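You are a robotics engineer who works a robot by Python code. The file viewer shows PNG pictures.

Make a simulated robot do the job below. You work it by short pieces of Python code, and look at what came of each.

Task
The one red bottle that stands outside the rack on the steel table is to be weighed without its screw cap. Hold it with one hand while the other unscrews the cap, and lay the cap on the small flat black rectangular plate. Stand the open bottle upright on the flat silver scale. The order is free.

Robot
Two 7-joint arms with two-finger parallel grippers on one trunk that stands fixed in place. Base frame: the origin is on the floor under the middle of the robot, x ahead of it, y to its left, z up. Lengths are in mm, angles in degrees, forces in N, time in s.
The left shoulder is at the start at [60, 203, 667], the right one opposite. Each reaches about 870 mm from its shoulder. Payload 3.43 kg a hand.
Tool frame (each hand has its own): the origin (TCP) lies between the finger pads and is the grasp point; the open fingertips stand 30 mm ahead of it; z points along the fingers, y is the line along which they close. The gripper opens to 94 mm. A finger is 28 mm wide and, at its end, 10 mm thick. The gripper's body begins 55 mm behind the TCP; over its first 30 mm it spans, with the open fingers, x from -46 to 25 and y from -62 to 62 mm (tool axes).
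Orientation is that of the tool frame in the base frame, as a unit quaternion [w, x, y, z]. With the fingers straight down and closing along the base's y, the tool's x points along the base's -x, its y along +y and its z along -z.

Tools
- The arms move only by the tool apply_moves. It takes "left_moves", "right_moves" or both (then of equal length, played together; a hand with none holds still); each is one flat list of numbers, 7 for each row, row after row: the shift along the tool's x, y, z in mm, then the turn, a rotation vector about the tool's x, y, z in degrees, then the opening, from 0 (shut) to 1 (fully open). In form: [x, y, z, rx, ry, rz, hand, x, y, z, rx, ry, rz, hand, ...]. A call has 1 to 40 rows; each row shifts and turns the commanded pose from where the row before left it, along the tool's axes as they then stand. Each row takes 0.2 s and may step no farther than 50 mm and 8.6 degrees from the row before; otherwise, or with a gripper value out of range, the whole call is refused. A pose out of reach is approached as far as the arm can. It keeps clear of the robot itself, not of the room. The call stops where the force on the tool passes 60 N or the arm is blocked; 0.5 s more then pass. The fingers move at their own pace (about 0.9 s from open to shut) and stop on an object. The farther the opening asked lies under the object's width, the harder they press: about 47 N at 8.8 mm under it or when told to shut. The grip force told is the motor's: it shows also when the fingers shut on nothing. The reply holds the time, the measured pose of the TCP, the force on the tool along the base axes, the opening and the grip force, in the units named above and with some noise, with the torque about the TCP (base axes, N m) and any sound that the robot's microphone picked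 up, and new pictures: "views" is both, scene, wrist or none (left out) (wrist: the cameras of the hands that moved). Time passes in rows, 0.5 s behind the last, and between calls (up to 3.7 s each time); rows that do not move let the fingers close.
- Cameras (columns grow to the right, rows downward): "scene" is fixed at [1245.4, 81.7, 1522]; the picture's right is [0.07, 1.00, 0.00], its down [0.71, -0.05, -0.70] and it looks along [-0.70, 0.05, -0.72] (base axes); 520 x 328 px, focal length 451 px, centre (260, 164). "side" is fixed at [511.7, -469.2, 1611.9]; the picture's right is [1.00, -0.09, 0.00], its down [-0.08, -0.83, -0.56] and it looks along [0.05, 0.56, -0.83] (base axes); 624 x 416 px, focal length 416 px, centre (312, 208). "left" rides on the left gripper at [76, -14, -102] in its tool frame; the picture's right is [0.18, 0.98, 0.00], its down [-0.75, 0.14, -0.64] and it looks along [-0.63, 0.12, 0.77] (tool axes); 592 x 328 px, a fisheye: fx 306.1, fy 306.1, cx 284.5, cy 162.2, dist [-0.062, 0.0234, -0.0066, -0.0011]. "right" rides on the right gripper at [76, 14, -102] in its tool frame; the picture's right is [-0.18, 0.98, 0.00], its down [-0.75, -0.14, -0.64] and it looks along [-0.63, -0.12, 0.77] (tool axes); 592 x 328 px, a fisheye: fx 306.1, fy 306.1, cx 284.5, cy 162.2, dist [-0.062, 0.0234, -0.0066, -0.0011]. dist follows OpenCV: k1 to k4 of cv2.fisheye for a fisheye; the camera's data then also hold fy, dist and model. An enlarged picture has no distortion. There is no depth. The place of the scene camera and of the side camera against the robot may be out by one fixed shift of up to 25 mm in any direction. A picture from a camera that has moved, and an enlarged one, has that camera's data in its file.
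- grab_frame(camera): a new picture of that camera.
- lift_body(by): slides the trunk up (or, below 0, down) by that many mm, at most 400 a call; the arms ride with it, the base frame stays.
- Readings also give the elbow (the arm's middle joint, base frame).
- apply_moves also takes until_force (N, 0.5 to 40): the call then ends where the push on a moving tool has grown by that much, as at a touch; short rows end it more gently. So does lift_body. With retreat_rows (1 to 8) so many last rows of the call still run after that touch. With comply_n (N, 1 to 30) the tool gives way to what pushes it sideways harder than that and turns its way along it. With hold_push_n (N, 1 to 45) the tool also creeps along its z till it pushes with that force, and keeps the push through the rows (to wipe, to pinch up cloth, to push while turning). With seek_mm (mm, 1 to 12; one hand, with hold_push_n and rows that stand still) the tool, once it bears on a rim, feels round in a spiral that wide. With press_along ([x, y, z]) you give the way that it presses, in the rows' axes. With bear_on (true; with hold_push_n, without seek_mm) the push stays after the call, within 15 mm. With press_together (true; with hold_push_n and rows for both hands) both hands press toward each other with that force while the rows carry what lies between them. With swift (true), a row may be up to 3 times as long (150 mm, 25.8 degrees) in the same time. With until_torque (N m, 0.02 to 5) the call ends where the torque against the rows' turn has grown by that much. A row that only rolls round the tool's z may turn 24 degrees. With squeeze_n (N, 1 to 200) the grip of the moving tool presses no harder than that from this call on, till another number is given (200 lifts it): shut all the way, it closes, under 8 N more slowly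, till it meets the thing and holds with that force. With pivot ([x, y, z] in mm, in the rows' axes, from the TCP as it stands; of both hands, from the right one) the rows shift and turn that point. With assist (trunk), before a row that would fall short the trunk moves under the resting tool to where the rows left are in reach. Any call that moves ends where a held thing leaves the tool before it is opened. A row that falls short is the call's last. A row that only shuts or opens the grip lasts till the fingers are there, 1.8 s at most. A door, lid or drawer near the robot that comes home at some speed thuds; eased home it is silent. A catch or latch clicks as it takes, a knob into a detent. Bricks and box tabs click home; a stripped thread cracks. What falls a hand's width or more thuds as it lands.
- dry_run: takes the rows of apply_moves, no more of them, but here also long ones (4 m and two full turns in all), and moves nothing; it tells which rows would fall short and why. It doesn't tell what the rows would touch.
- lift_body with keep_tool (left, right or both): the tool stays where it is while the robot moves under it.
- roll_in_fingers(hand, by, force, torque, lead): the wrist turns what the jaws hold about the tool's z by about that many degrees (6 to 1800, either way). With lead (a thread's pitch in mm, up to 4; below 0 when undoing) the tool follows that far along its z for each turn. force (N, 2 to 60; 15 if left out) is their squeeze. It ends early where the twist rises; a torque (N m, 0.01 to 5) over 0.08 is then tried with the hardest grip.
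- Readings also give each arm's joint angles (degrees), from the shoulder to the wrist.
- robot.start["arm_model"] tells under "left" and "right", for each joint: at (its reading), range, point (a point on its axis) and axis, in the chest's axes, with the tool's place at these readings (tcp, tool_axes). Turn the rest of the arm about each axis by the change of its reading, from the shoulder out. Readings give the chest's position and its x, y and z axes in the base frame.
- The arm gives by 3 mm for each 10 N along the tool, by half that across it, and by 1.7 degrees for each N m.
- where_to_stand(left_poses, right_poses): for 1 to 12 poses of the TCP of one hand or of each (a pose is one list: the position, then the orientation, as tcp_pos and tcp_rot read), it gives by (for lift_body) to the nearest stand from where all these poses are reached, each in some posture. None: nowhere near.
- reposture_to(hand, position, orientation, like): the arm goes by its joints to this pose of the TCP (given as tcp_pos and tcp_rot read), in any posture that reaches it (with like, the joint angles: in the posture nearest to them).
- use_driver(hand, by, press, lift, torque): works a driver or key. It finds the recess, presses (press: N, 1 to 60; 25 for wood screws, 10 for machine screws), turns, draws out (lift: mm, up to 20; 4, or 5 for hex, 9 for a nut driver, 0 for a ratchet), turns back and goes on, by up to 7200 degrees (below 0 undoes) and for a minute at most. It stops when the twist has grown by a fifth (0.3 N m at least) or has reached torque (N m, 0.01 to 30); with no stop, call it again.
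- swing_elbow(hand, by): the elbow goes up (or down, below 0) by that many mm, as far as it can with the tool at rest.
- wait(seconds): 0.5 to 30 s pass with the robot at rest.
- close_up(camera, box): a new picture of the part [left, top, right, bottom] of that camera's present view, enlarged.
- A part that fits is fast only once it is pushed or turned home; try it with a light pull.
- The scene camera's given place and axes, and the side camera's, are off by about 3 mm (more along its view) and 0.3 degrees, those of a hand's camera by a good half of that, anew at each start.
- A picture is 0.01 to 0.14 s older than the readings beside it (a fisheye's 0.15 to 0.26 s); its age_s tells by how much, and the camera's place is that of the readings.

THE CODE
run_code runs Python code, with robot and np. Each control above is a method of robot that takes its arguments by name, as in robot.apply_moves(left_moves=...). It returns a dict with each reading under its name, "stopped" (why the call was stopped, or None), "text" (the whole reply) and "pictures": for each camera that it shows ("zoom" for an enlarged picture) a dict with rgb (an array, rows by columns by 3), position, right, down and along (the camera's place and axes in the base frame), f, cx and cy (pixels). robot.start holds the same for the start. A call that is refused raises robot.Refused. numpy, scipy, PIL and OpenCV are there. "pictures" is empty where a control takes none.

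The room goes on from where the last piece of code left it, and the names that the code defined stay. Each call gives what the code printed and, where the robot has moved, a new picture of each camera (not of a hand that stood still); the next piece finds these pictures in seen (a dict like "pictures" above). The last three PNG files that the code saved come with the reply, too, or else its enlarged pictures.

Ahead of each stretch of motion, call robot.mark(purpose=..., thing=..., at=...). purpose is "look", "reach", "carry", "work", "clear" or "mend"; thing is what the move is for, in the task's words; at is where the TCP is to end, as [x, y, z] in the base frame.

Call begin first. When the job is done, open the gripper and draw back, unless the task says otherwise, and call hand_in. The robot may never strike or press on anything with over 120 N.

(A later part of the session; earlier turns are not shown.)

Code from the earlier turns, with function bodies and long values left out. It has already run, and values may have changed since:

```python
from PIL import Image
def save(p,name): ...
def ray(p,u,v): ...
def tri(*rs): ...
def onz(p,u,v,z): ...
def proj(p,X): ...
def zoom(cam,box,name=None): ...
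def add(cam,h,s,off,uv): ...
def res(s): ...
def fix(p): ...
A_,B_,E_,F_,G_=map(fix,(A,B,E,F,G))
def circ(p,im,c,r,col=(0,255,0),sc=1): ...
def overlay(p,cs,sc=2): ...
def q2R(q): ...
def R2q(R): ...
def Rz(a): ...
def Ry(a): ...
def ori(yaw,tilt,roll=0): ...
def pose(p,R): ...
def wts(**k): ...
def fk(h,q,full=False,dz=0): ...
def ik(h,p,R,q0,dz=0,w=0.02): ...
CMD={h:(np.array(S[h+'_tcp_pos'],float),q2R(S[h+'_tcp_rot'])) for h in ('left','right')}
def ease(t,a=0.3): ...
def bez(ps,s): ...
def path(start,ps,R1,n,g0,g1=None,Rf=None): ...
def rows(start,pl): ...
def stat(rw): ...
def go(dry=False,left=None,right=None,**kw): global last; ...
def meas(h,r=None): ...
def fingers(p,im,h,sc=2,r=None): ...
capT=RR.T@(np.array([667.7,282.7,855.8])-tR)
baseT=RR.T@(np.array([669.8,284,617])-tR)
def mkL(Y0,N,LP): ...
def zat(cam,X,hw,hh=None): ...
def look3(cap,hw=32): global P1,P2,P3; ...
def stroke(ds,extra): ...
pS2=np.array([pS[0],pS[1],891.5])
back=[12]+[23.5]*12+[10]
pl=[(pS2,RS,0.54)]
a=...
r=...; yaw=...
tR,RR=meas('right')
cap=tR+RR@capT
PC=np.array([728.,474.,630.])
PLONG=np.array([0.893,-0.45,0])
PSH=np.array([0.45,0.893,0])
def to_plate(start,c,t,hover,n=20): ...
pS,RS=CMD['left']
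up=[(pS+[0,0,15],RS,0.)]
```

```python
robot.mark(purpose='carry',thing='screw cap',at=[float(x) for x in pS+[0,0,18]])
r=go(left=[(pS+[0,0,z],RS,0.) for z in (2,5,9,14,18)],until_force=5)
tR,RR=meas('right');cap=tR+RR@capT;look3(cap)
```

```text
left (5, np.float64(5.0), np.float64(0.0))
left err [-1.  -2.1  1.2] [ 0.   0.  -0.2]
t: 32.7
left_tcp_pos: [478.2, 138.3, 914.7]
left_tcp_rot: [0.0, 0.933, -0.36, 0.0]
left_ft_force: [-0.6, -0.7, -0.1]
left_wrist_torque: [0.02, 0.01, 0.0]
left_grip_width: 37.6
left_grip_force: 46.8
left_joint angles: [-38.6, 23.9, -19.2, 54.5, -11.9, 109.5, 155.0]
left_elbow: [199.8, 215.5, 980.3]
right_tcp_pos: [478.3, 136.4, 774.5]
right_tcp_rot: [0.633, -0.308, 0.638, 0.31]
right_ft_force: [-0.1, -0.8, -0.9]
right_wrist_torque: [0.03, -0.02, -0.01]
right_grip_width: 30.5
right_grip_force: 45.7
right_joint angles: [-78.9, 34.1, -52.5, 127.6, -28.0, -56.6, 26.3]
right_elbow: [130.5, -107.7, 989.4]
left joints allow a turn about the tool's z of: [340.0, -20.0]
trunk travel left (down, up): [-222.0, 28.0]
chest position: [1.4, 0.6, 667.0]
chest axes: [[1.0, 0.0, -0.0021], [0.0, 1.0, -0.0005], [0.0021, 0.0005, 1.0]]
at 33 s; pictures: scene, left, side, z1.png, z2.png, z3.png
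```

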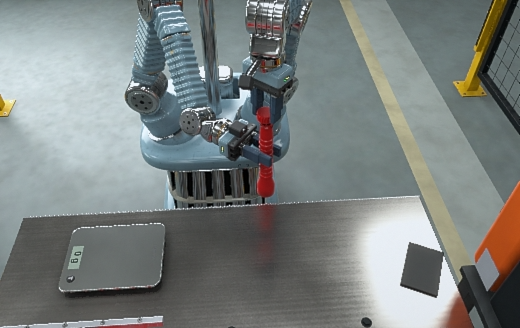

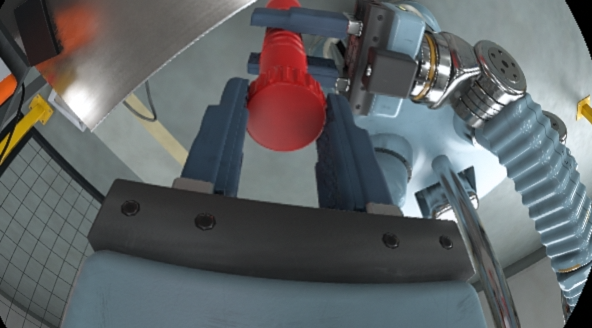

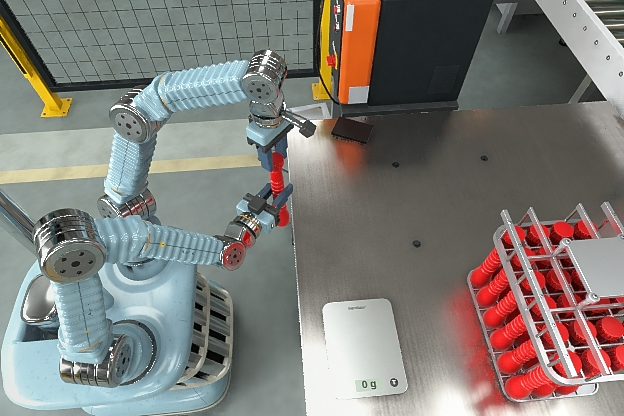

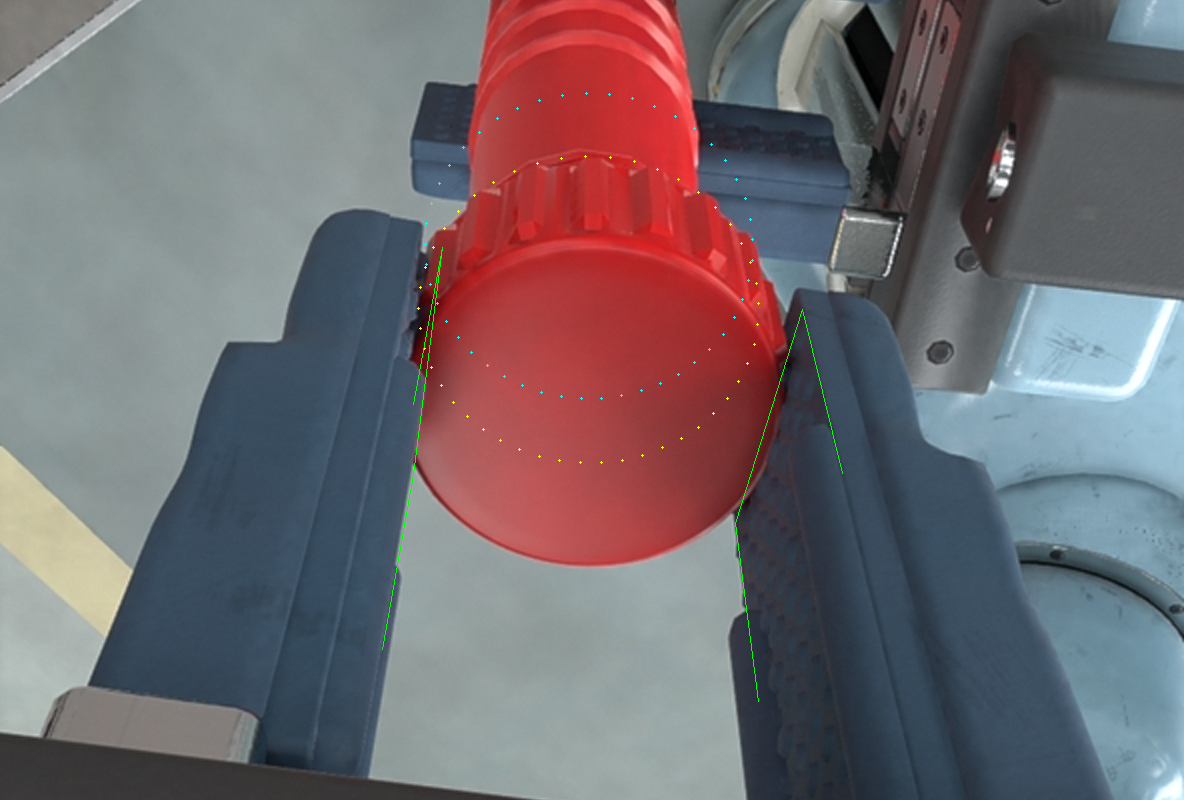

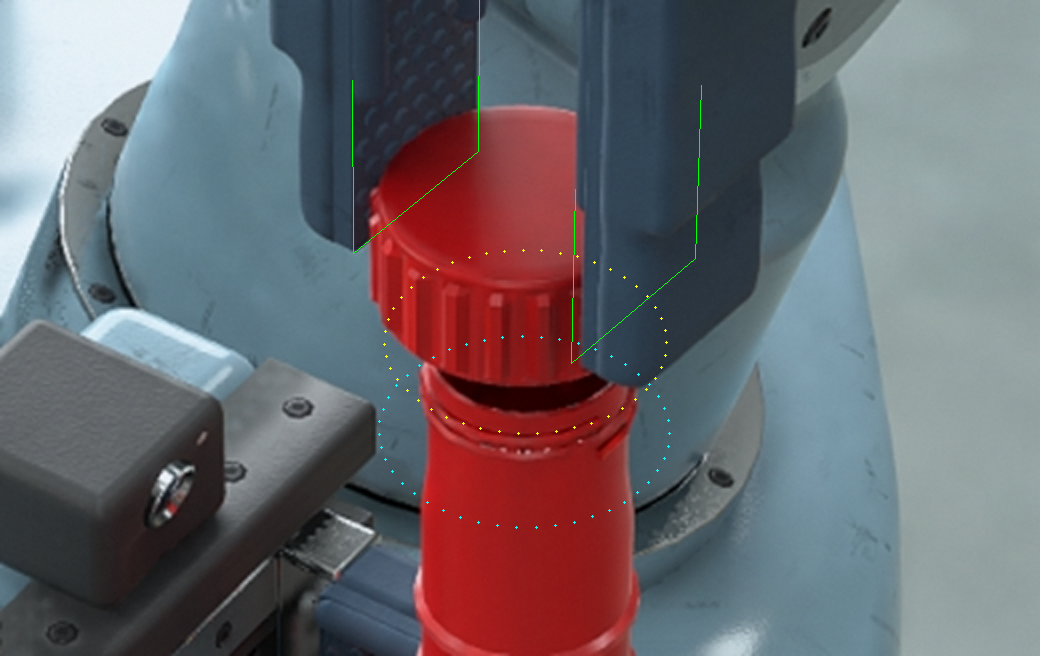

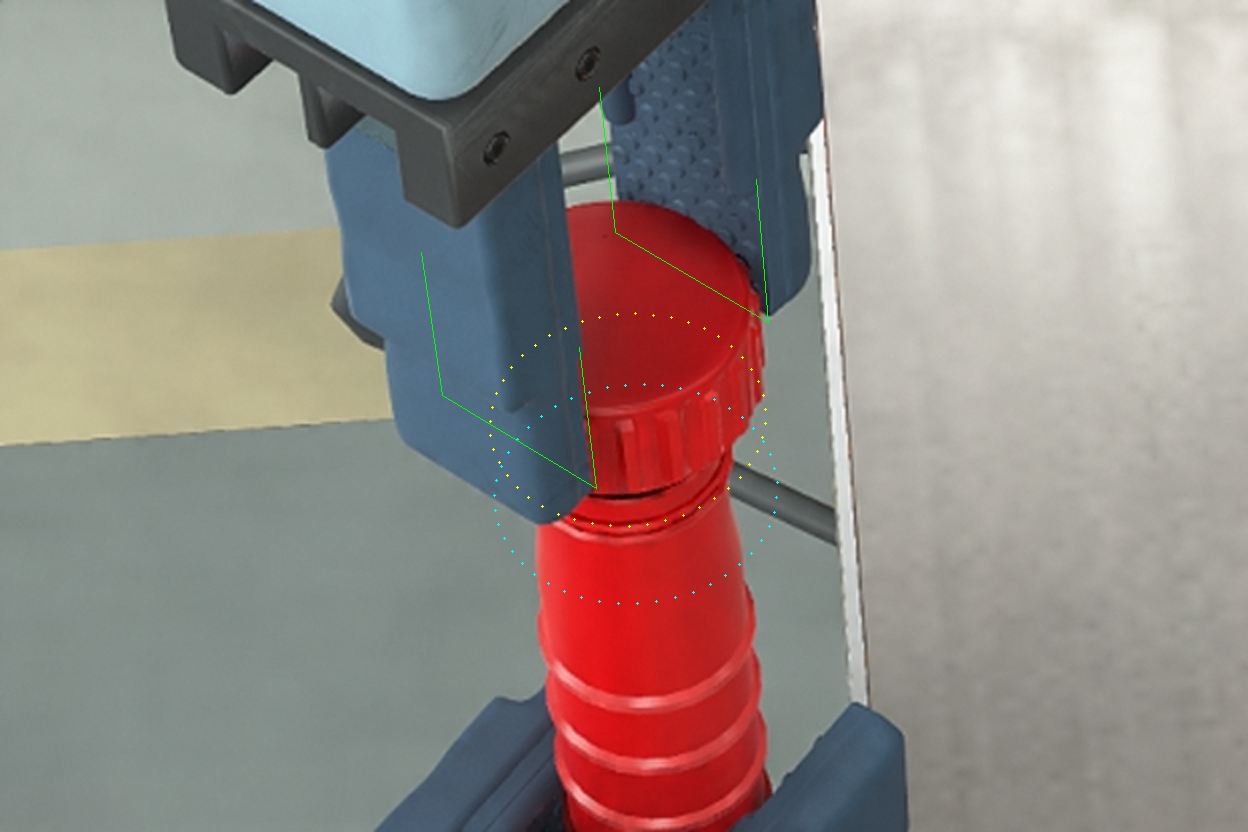

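```python
cor=[onz(G_,u,v,639) for u,v in ((137,48),(381,27),(453,373),(174,400))];print(np.array(cor),np.mean(cor,0))
SC=np.array([650,-218,639.]);RSC=ori(6,90)
eR=SC+[0,0,142+14]-4*RSC[:,2]
pR=CMD['right'][0];N=21
plR=path(CMD['right'],[pR+[45,-70,2],pR+[110,-190,85],eR+[-5,15,55],eR],RSC,N,0.)
CT=PC-10*PLONG-2*PSH;TL=23
pL=CMD['left'][0];RP=ori(22,TL);eL=CT+[0,0,19.5*np.sin(np.radians(TL))+12]-35.5*RP[:,2]
plL=path(CMD['left'],[pL+[35,80,4],eL+[-35,-35,120],eL],RP,N,0.,Rf=lambda s:ori(22,TL*s,116*(1-s)))
for l,r_ in zip(plL,plR): print(l[0],r_[0]-[0,0,142])
d=go(dry=True,left=plL,right=plR)
if 'every row is in reach' in d['text']:
    robot.mark(purpose='carry',thing='screw cap to the black plate, open bottle to the scale',at=[float(x) for x in eL])
    r=go(left=plL,right=plR)
    tR,RR=meas('right');tL,RL=meas('left');cb=tL+35.5*RL[:,2];print('cap bottom',cb)
    base=tR+RR@baseT;print('base',base)
    cs=[(base,21,(0,255,0)),(base+[0,0,28],23,(0,255,255)),(base+[0,0,191],16,(255,255,0)),(base+[0,0,236],14,(255,255,0))]
    Q1=zat('scene',base+[0,0,120],85);Q2=zat('side',base+[0,0,120],50)
    Image.fromarray(overlay(Q1,cs)).save('z1.png');Image.fromarray(overlay(Q2,cs)).save('z2.png')
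    Q3=zat('scene',cb,35);Q4=zat('side',cb,32)
    Image.fromarray(np.hstack([Q3['rgb'],Q4['rgb'][44:372]]).astype(np.uint8)).save('z3.png')
```

```text
[[ 564.8 -111.2  639. ]
 [ 731.4 -111.4  639. ]
 [ 731.9 -330.5  639. ]
 [ 564.  -330.   639. ]] [ 648.  -220.8  639. ]
[479.8 141.7 913.6] [479.  136.5 629.1]
[481.6 145.8 913.6] [481.9 131.8 629.4]
[485.1 153.  913.3] [487.  123.7 630.5]
[490.8 164.  912. ] [494.4 111.6 632.9]
[499.4 179.5 908.9] [504.2  95.  637.3]
[511.6 200.1 903.2] [516.6  73.  644.2]
[527.3 225.6 894.2] [531.1  46.1 653.2]
[544.7 252.6 882.7] [545.8  17.4 662.6]
[563.3 280.6 868.9] [560.5 -12.5 671.6]
[582.5 308.8 853. ] [574.8 -43.1 679.4]
[602.  336.7 835.4] [588.5 -73.6 685.4]
[621.2 363.7 816.1] [ 601.4 -103.5  689.2]
[639.8 389.1 795.4] [ 613.2 -131.9  690.3]
[657.2 412.4 773.5] [ 623.6 -157.9  688.6]
[673.  432.9 750.9] [ 632.3 -180.6  683.8]
[685.1 448.2 730.3] [ 638.4 -197.   677. ]
[693.7 458.6 713.2] [ 642.2 -207.6  669.7]
[699.4 465.2 699.7] [ 644.4 -213.6  663. ]
[702.9 469.  690.1] [ 645.5 -216.7  657.6]
[704.7 470.9 684.2] [ 645.9 -218.1  654.2]
[705.3 471.5 682.3] [ 646.  -218.4  653. ]
left (21, np.float64(38.3), np.float64(8.0))
right (21, np.float64(34.6), np.float64(3.1))
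every row is in reach
left (21, np.float64(38.3), np.float64(8.0))
right (21, np.float64(34.6), np.float64(3.1))
left err [-1.4 -2.   2. ] [ 0. -0. -0.]
right err [ 0.9 -1.2  3.8] [-0.1  0.3 -0.2]
t: 37.3
left_tcp_pos: [703.9, 469.5, 684.3]
left_tcp_rot: [0.196, -0.187, 0.962, 0.038]
left_ft_force: [0.2, 0.3, -0.3]
left_wrist_torque: [0.01, -0.02, 0.0]
left_grip_width: 37.6
left_grip_force: 47.2
left_joint angles: [13.1, 47.1, -5.4, 36.9, -17.2, 67.1, 4.9]
left_elbow: [327.5, 337.1, 840.0]
right_tcp_pos: [646.9, -219.6, 798.8]
right_tcp_rot: [0.704, -0.036, 0.708, 0.035]
right_ft_force: [0.0, 0.4, -0.6]
right_wrist_torque: [0.02, 0.0, 0.0]
right_grip_width: 30.5
right_grip_force: 46.1
right_joint angles: [-57.9, 32.0, -71.7, 117.7, -20.7, -47.2, 25.2]
right_elbow: [191.7, -162.1, 982.1]
left joints allow a turn about the tool's z of: [180.0, -180.0]
right joints allow a turn about the tool's z of: [180.0, -300.0]
trunk travel left (down, up): [-222.0, 28.0]
chest position: [2.0, 0.8, 667.5]
chest axes: [[1.0, 0.0, -0.0029], [0.0, 1.0, -0.0008], [0.0029, 0.0008, 1.0]]
cap bottom [716.8 474.7 651.6]
base [ 650.3 -219.2  656.8]
at 37 s; pictures: scene, right, left, side, z1.png, z2.png, z3.png
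```

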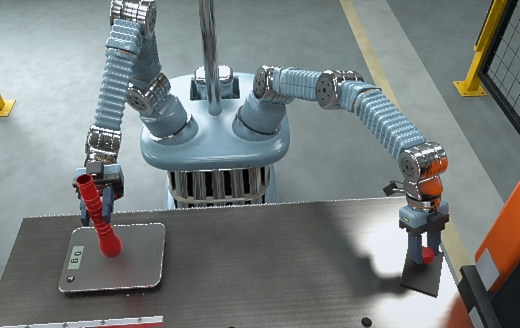

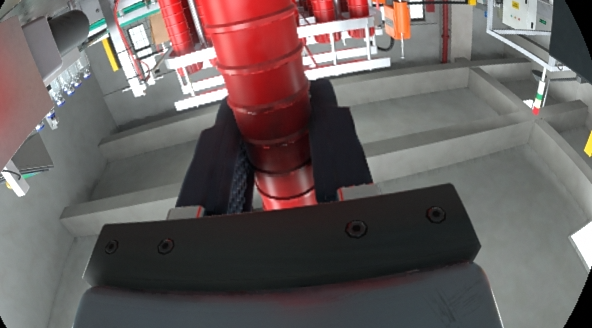

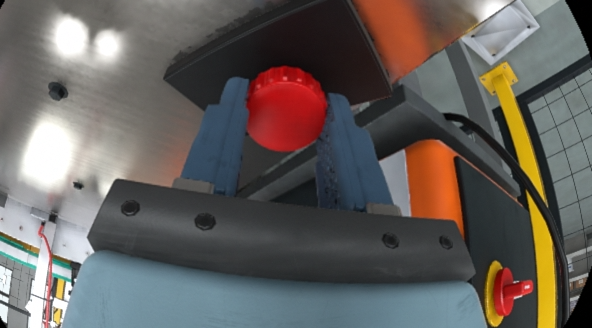

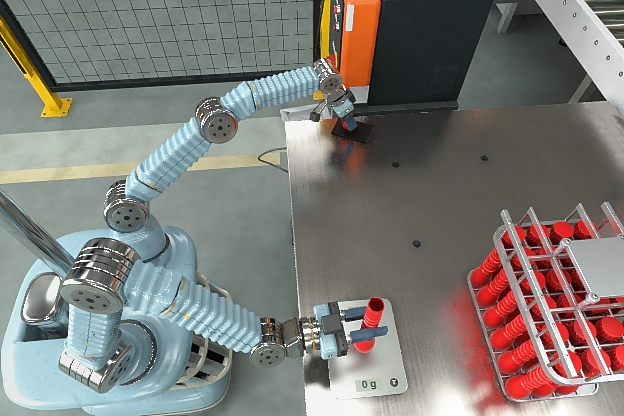

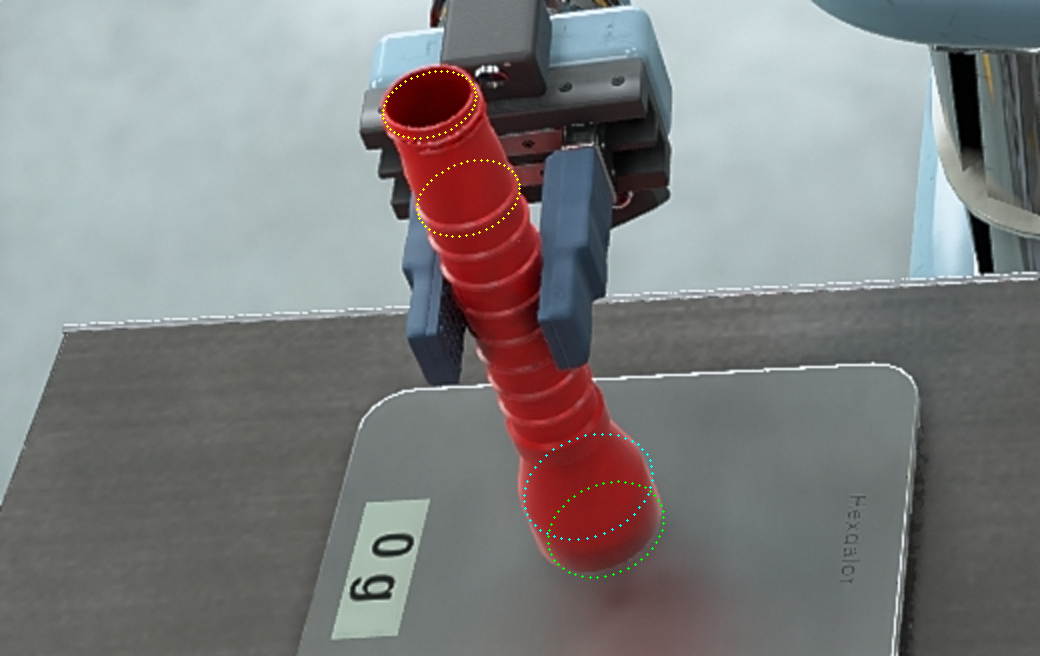

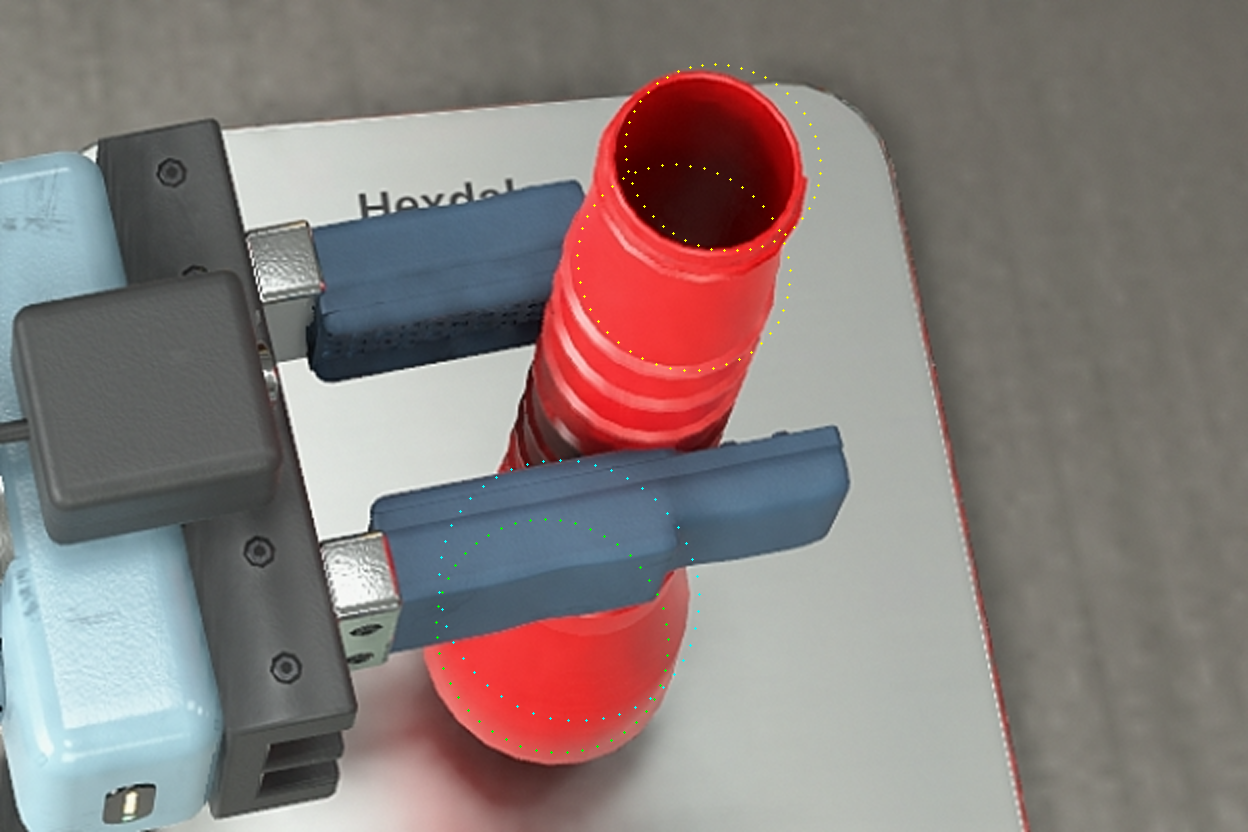

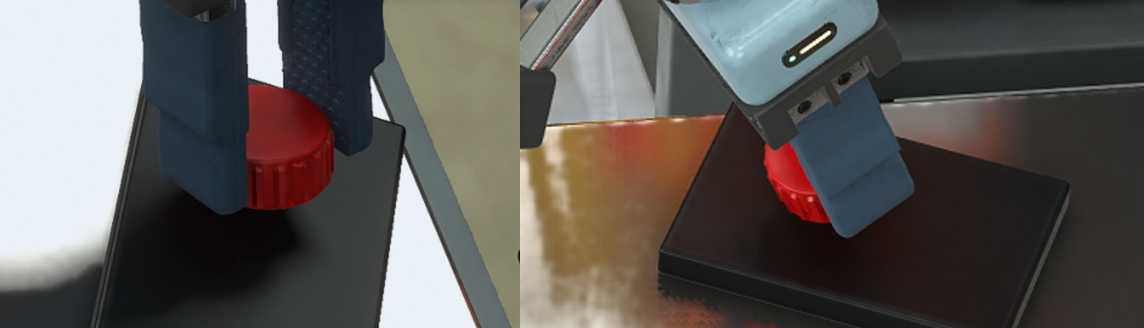

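```python
pL,RP=CMD['left'];fw=np.array([np.cos(np.radians(22)),np.sin(np.radians(22)),0])
pl=[(pL+[0,0,-z]+f*fw,RP,0.) for z,f in ((3,0),(7.5,0),(11.5,0),(14,0),(16,1.8),(17.5,3.2),(19,4.3),(20,4.9),(21,5.4))]
robot.mark(purpose='carry',thing='screw cap',at=[float(x) for x in pl[-1][0]])
r=go(left=pl,until_force=6,squeeze_n=6)
tL,RL=meas('left');cb=tL+35.5*RL[:,2];print(cb)
cf=tL+24.5*RL[:,2];cf[2]=630
cs=[(cf,20,(0,255,255)),(cf+[0,0,16.5],19.5,(255,255,0))]
Q3=zat('scene',cb,27);Q4=zat('side',cb,26);Q5=zoom('left',[190,20,390,170])
for n,Q in (('z1',Q3),('z2',Q4),('z3',Q5)): Image.fromarray(overlay(Q,cs)).save(n+'.png')
```

```text
left (9, np.float64(4.5), np.float64(0.0))
left err [-3.1 -1.5  8.8] [ 0. -0. -0.]
t: 39.2
left_tcp_pos: [707.2, 472.0, 670.1]
left_tcp_rot: [0.196, -0.187, 0.962, 0.038]
left_ft_force: [0.7, 0.3, 0.5]
left_wrist_torque: [0.0, -0.02, -0.02]
left_grip_width: 37.9
left_grip_force: 7.8
left_joint angles: [13.5, 47.8, -5.5, 38.0, -17.0, 65.4, 5.1]
left_elbow: [328.7, 334.8, 837.8]
right_tcp_pos: [647.0, -219.4, 798.9]
right_tcp_rot: [0.705, -0.037, 0.708, 0.036]
right_ft_force: [0.0, -0.1, 0.8]
right_wrist_torque: [-0.01, -0.02, -0.03]
right_grip_width: 30.5
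right_grip_force: 46.1
right_joint angles: [-57.9, 32.0, -71.7, 117.7, -20.7, -47.2, 25.2]
right_elbow: [191.7, -162.1, 982.1]
left joints allow a turn about the tool's z of: [180.0, -180.0]
trunk travel left (down, up): [-223.0, 27.0]
chest position: [2.0, 0.7, 667.4]
chest axes: [[1.0, 0.0, -0.003], [0.0, 1.0, -0.0008], [0.003, 0.0008, 1.0]]
stopped in row 7 (left hand): the force on the tool changed by as much as was asked; the commanded pose now lies on the row's line, as far along as the tool got
[720.1 477.2 637.4]
at 39 s; pictures: scene, left, side, z1.png, z2.png, z3.png
```

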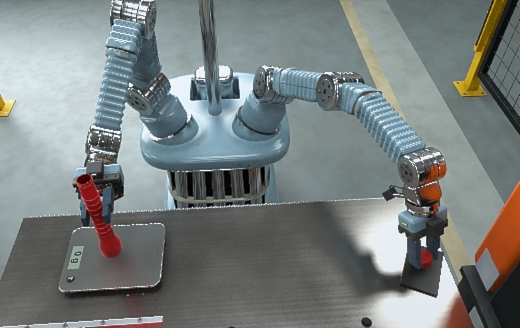

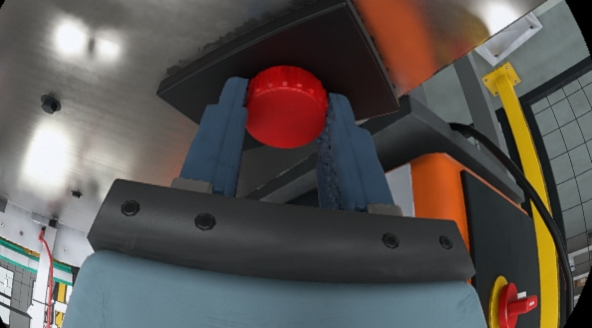

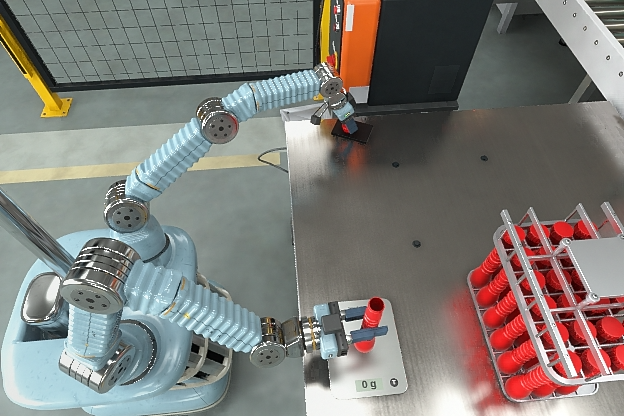

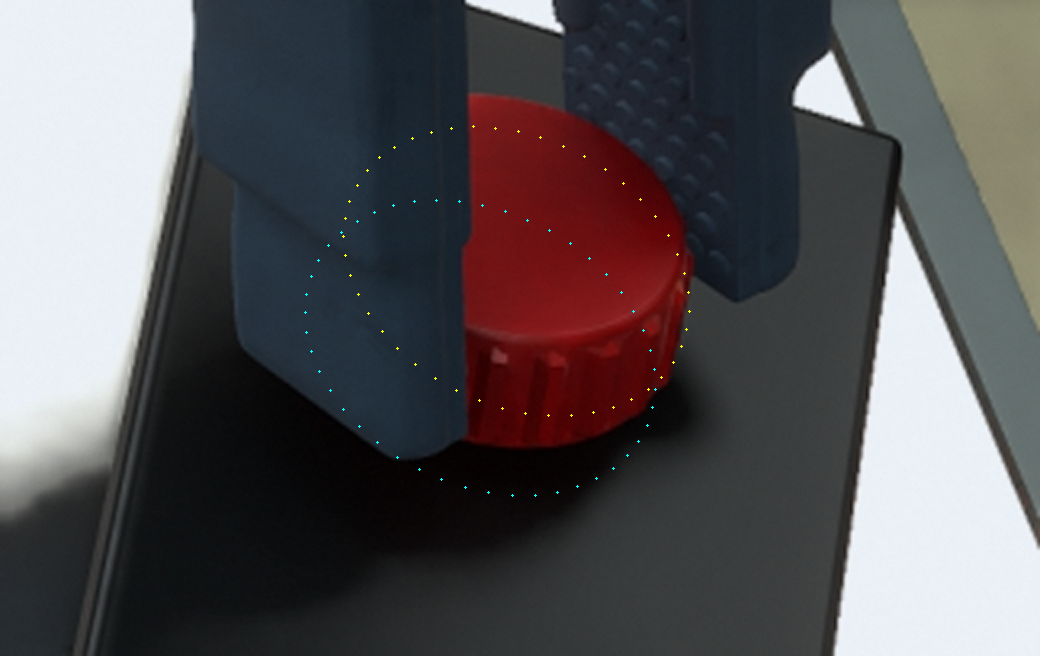

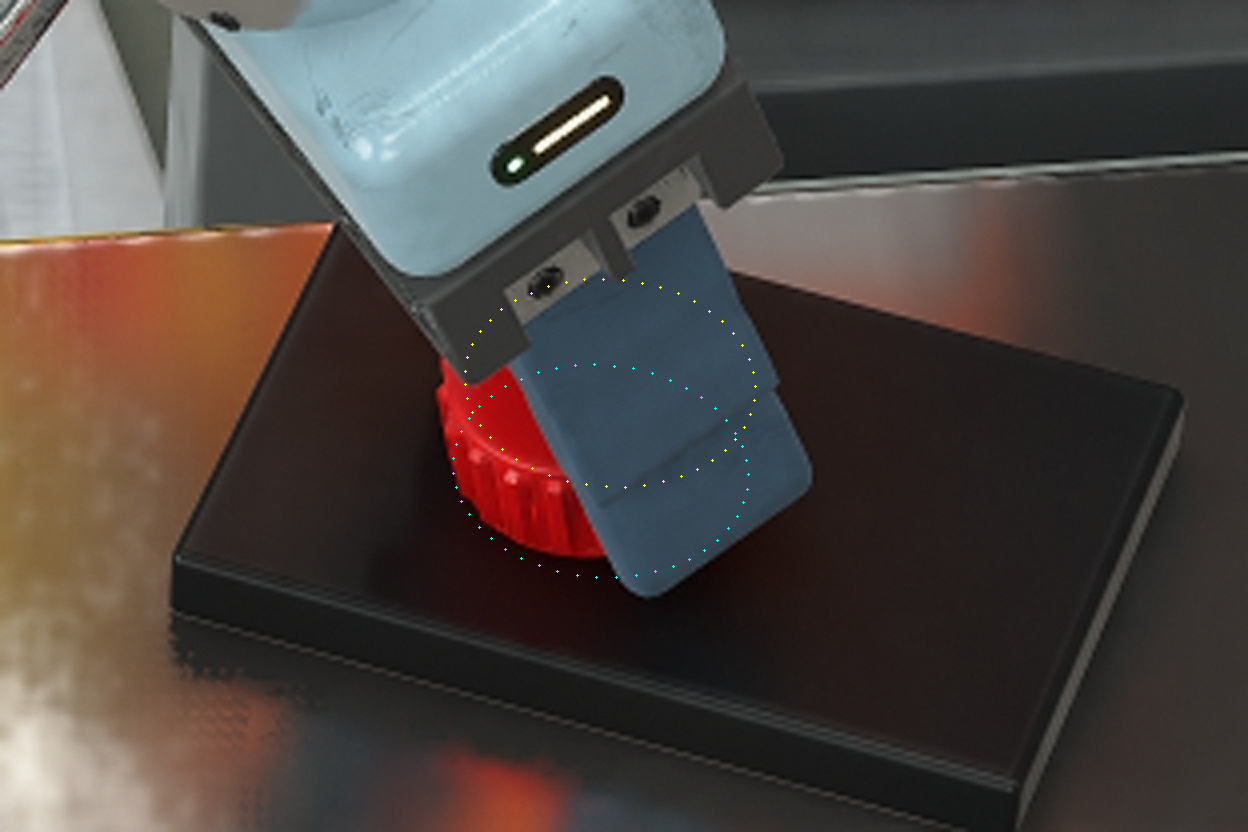

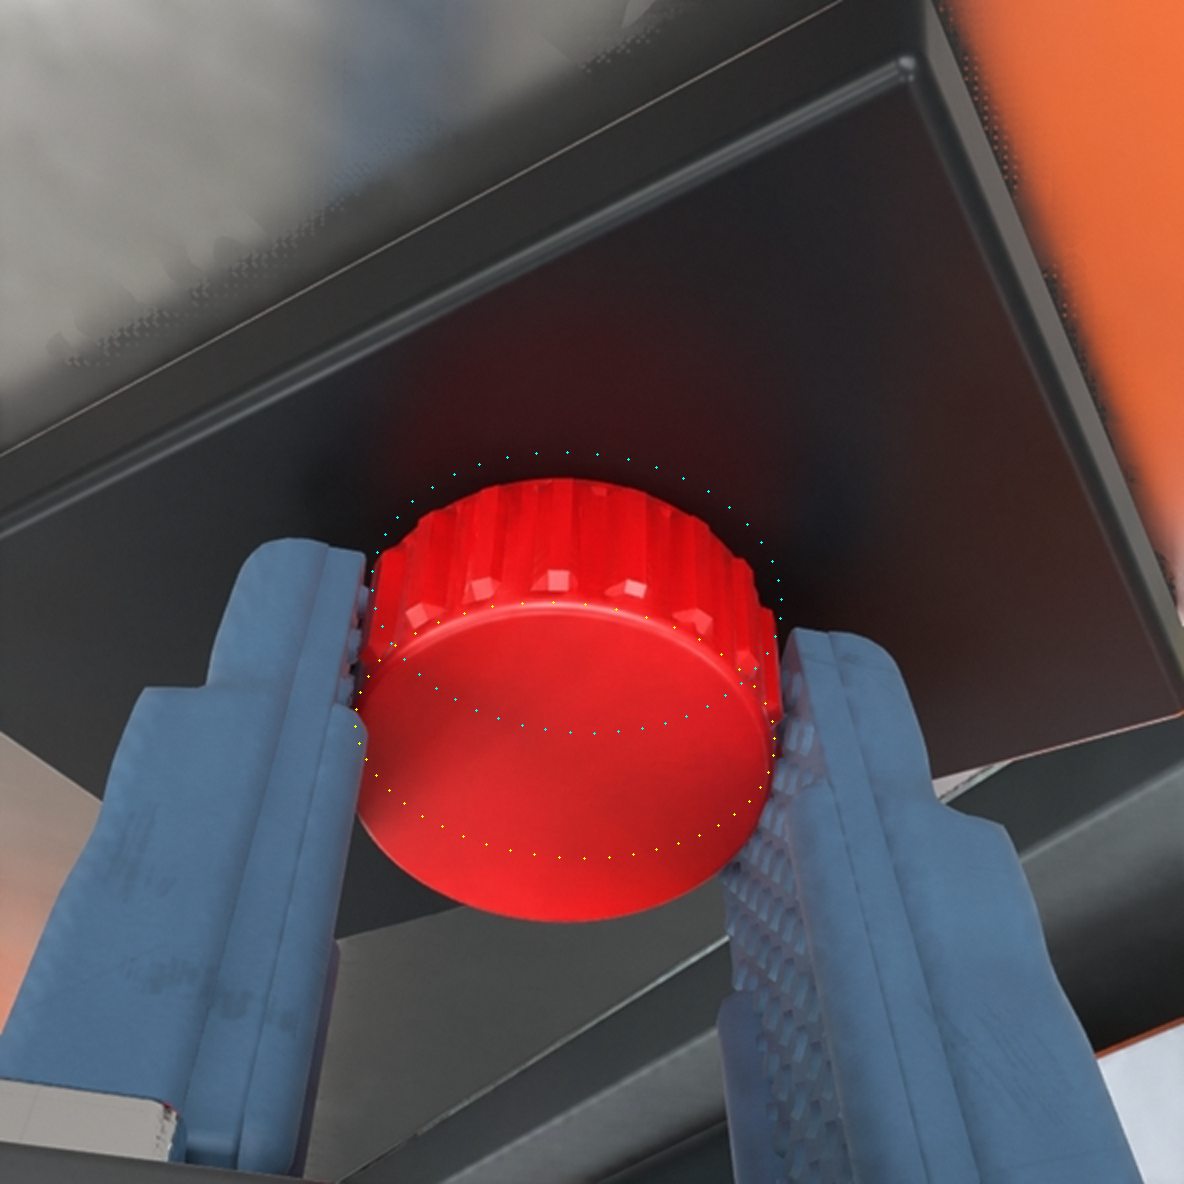

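```python
pL,RP=CMD['left']
pl=[(pL+[0,0,-z]+f*fw,RP,0.) for z,f in ((1,0),(2.2,0.5),(3.4,1.2),(4.6,1.8),(5.7,2.3),(6.7,2.6))]
robot.mark(purpose='carry',thing='screw cap',at=[float(x) for x in pl[-1][0]])
r=go(left=pl,until_force=8,squeeze_n=3)
tL,RL=meas('left');cb=tL+35.5*RL[:,2];print(cb)
cf=tL+24.5*RL[:,2];cf[2]=630
cs=[(cf,20,(0,255,255)),(cf+[0,0,16.5],19.5,(255,255,0))]
Q3=zat('scene',cb,27);Q4=zat('side',cb,26);Q5=zoom('left',[190,20,390,170])
for n,Q in (('z1',Q3),('z2',Q4),('z3',Q5)): Image.fromarray(overlay(Q,cs,1)).save(n+'.png')
```

```text
left (6, np.float64(1.4), np.float64(0.0))
left err [-1.7 -2.2  2. ] [ 0.1  0.1 -0.1]
t: 40.9
left_tcp_pos: [707.9, 470.8, 665.4]
left_tcp_rot: [0.195, -0.186, 0.962, 0.039]
left_ft_force: [-0.4, -1.0, 4.8]
left_wrist_torque: [0.04, -0.01, 0.02]
left_grip_width: 38.5
left_grip_force: 5.3
left_joint angles: [13.6, 48.3, -5.5, 37.8, -17.0, 64.9, 5.1]
left_elbow: [332.0, 337.2, 831.6]
right_tcp_pos: [646.8, -219.7, 798.9]
right_tcp_rot: [0.704, -0.036, 0.708, 0.035]
right_ft_force: [0.3, 0.0, -0.1]
right_wrist_torque: [0.02, 0.01, -0.01]
right_grip_width: 30.5
right_grip_force: 45.4
right_joint angles: [-57.9, 32.0, -71.7, 117.7, -20.7, -47.2, 25.2]
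right_elbow: [191.7, -162.1, 982.1]
left joints allow a turn about the tool's z of: [180.0, -180.0]
trunk travel left (down, up): [-223.0, 27.0]
chest position: [1.8, 0.6, 667.5]
chest axes: [[1.0, 0.0, -0.0027], [0.0, 1.0, -0.0005], [0.0027, 0.0005, 1.0]]
[720.7 476.  632.7]
at 41 s; pictures: scene, right, left, side, z1.png, z2.png, z3.png
```

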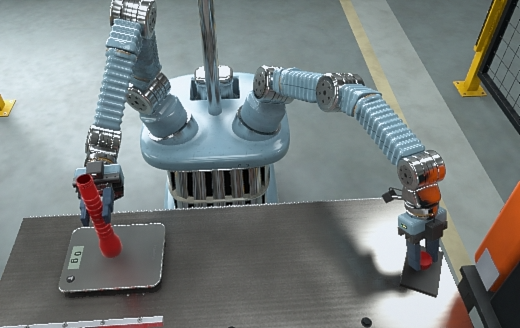

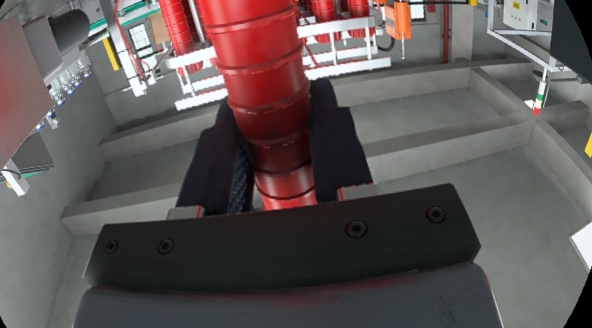

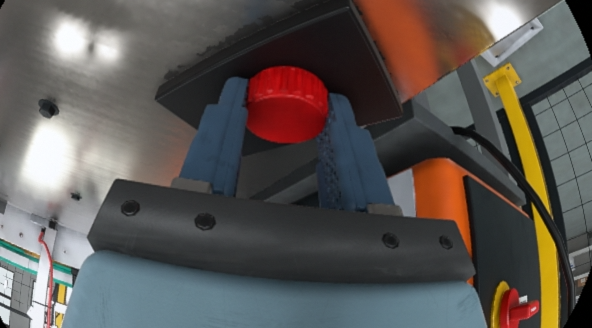

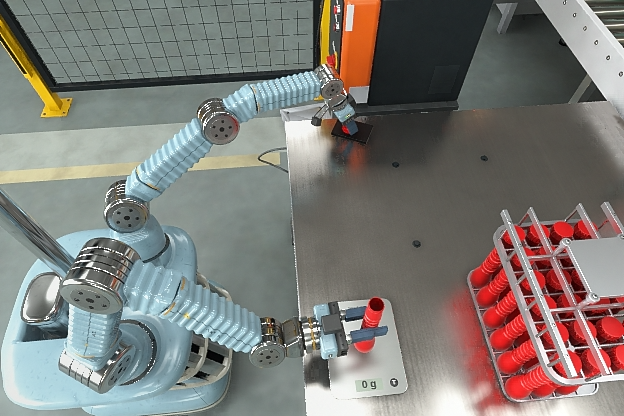

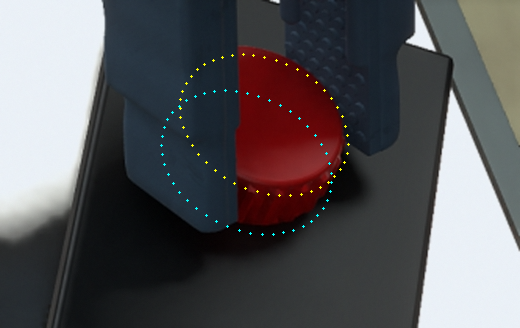

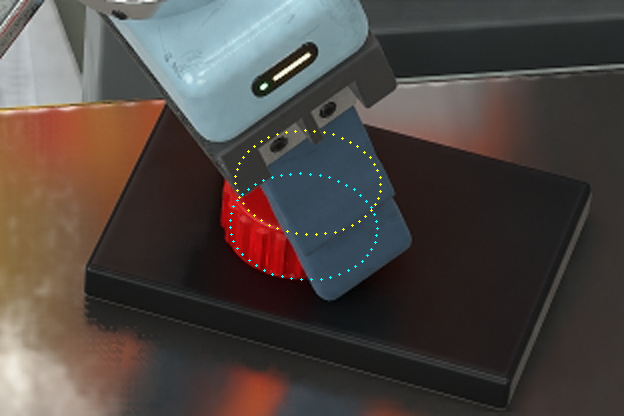

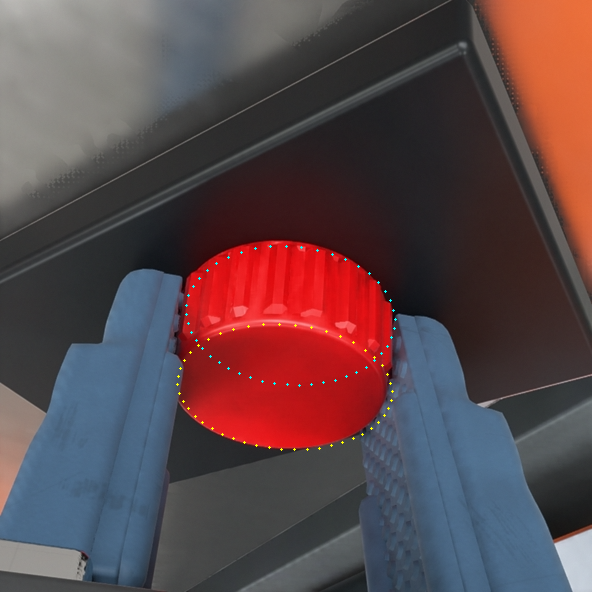

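```python
pL,RP=CMD['left'];eL=pL-115*fw+[0,0,115]
pl=[(pL+[0,0,0.5],RP,0.5),(pL+[0,0,1],RP,0.58),(pL+[0,0,1.5],RP,0.62)]
pl+=path(pl[-1][:2],[pL-25*fw+[0,0,60],eL],RP,8,0.62,1.0)
d=go(dry=True,left=pl);assert 'every row is in reach' in d['text']
robot.mark(purpose='clear',thing='screw cap',at=[float(x) for x in eL])
r=go(left=pl)
pR,RSC=CMD['right']
pl=[(pR+[0,0,-z],RSC,0.) for z in (3,7.5,11.5,14,15.5,16.7,17.8,18.8,19.8,20.8,21.8,22.8,23.8)]
robot.mark(purpose='carry',thing='open bottle',at=[float(x) for x in pR-[0,0,18]])
r=go(right=pl,until_force=3)
tR,RR=meas('right');base=tR+RR@baseT;print(base)
save(zat('scene',PC,40),'z1.png');save(zat('side',base+[0,0,60],75),'z2.png');save(zat('scene',base,45),'z3.png')
```

```text
left (11, np.float64(32.2), np.float64(0.0))
every row is in reach
left (11, np.float64(32.2), np.float64(0.0))
left err [-1.4 -2.9 -2. ] [ 0.  -0.2  0. ]
t: 44.4
left_tcp_pos: [601.6, 427.0, 776.4]
left_tcp_rot: [0.198, -0.187, 0.961, 0.038]
left_ft_force: [-0.1, -0.2, 0.0]
left_wrist_torque: [0.0, 0.0, 0.01]
left_grip_width: 93.1
left_grip_force: 0.1
left_joint angles: [4.4, 20.6, -7.7, 68.9, -21.7, 63.8, 12.2]
left_elbow: [213.4, 324.6, 950.8]
right_tcp_pos: [647.1, -219.5, 798.7]
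right_tcp_rot: [0.704, -0.035, 0.708, 0.034]
right_ft_force: [-0.3, 0.0, -0.4]
right_wrist_torque: [-0.01, -0.01, -0.01]
right_grip_width: 30.5
right_grip_force: 45.5
right_joint angles: [-57.8, 32.1, -71.7, 117.6, -20.7, -47.2, 25.2]
right_elbow: [191.9, -162.5, 985.1]
left joints allow a turn about the tool's z of: [190.0, -170.0]
trunk travel left (down, up): [-223.0, 27.0]
chest position: [1.7, 0.7, 667.5]
chest axes: [[1.0, 0.0, -0.0026], [0.0, 1.0, -0.0007], [0.0026, 0.0007, 1.0]]
right (13, np.float64(4.5), np.float64(0.0))
right err [-0.4 -2.2  5.2] [-0.   0.2 -0.2]
t: 47.2
left_tcp_pos: [601.5, 427.5, 778.3]
left_tcp_rot: [0.198, -0.186, 0.961, 0.038]
left_ft_force: [0.1, 0.0, -0.2]
left_wrist_torque: [-0.04, -0.01, -0.02]
left_grip_width: 93.1
left_grip_force: 0.0
left_joint angles: [4.5, 20.6, -7.7, 68.7, -21.6, 63.9, 12.0]
left_elbow: [213.4, 324.6, 950.8]
right_tcp_pos: [645.6, -220.6, 776.4]
right_tcp_rot: [0.705, -0.036, 0.707, 0.036]
right_ft_force: [0.7, 1.5, 1.7]
right_wrist_torque: [0.08, -0.05, 0.01]
right_grip_width: 30.5
right_grip_force: 45.8
right_joint angles: [-55.0, 34.2, -69.7, 119.0, -19.3, -50.9, 25.0]
right_elbow: [205.0, -158.8, 976.7]
right joints allow a turn about the tool's z of: [180.0, -290.0]
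trunk travel left (down, up): [-223.0, 27.0]
chest position: [1.6, 0.8, 667.5]
chest axes: [[1.0, 0.0, -0.0024], [0.0, 1.0, -0.0008], [0.0024, 0.0008, 1.0]]
stopped in row 12 (right hand): the force on the tool changed by as much as was asked; the commanded pose now lies on the row's line, as far along as the tool got
[ 649.4 -220.   634.4]
at 47 s; pictures: scene, right, left, side, z1.png, z2.png, z3.png
```

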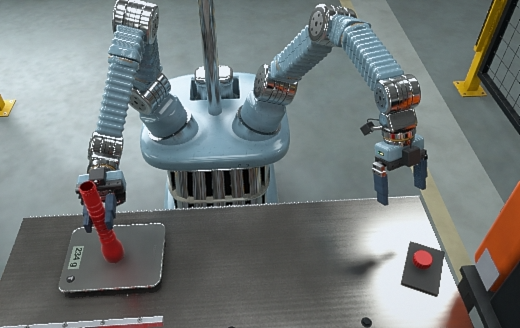

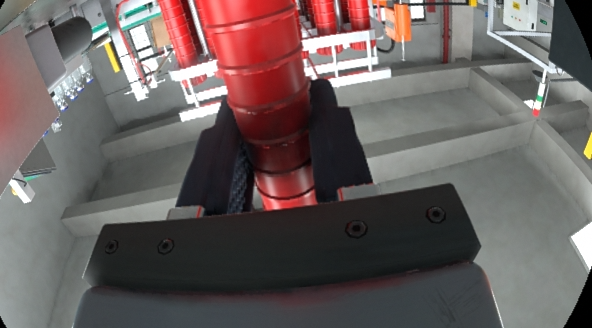

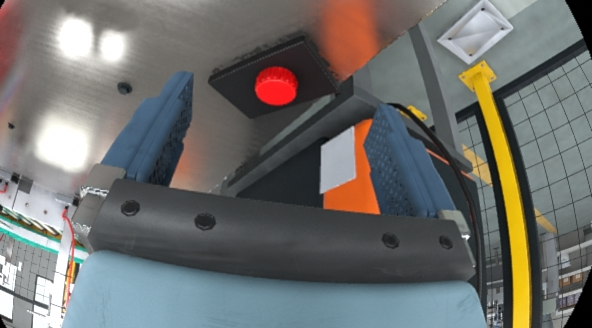

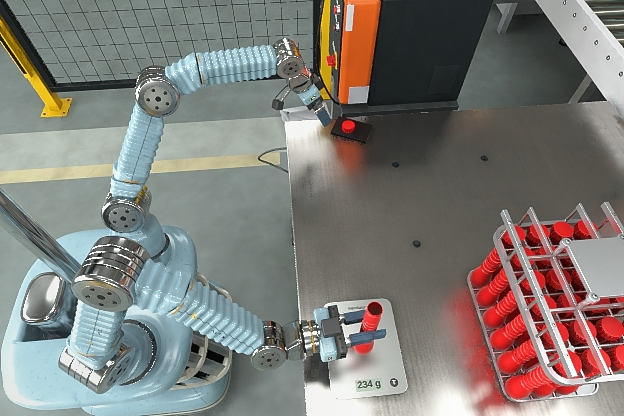

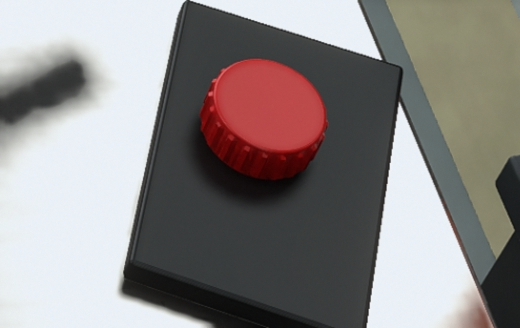

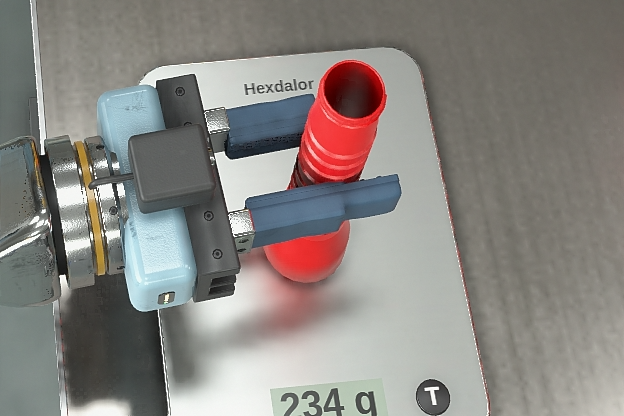

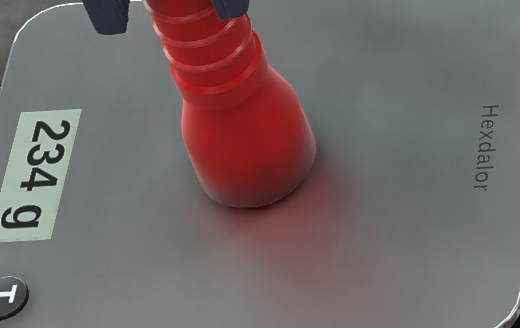

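```python
pR,RSC=CMD['right'];bk=-RSC[:,2];eR=pR+115*bk+[0,0,55]
pl=[(pR,RSC,g) for g in (0.37,0.48,0.7,0.9)]+path((pR,RSC),[pR+75*bk+[0,0,5],eR],RSC,8,1.0)
d=go(dry=True,right=pl);assert 'every row is in reach' in d['text']
robot.mark(purpose='clear',thing='open bottle',at=[float(x) for x in eR])
r=go(right=pl)
b=np.array([648.,-220.5,635]);cs=[(b,21,(0,255,0)),(b+[0,0,236],14,(255,255,0))]
Image.fromarray(overlay(zat('scene',b+[0,0,110],100),cs)).save('z1.png');Image.fromarray(overlay(zat('side',b+[0,0,40],85),cs)).save('z2.png');save(zat('side',PC,40),'z3.png')
```

```text
right (12, np.float64(23.7), np.float64(0.0))
every row is in reach
right (12, np.float64(23.7), np.float64(0.0))
right err [-0.1 -0.7  0.7] [-0.1 -0.  -0.1]
t: 50.9
left_tcp_pos: [601.6, 427.3, 778.4]
left_tcp_rot: [0.198, -0.186, 0.961, 0.038]
left_ft_force: [0.4, -0.6, 0.4]
left_wrist_torque: [-0.02, -0.01, -0.01]
left_grip_width: 93.1
left_grip_force: 0.0
left_joint angles: [4.5, 20.7, -7.7, 68.6, -21.6, 63.9, 12.0]
left_elbow: [213.4, 324.6, 950.8]
right_tcp_pos: [531.1, -233.0, 832.4]
right_tcp_rot: [0.705, -0.036, 0.707, 0.035]
right_ft_force: [0.3, 0.3, 0.1]
right_wrist_torque: [-0.03, 0.03, 0.05]
right_grip_width: 93.3
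right_grip_force: 0.0
right_joint angles: [-104.0, 21.2, -113.7, 135.4, -24.3, -42.8, 17.8]
right_elbow: [67.4, -206.7, 1013.2]
right joints allow a turn about the tool's z of: [170.0, -290.0]
trunk travel left (down, up): [-223.0, 27.0]
chest position: [1.4, 0.6, 667.5]
chest axes: [[1.0, 0.0, -0.002], [0.0, 1.0, -0.0006], [0.002, 0.0006, 1.0]]
at 51 s; pictures: scene, right, side, z1.png, z2.png, z3.png
```

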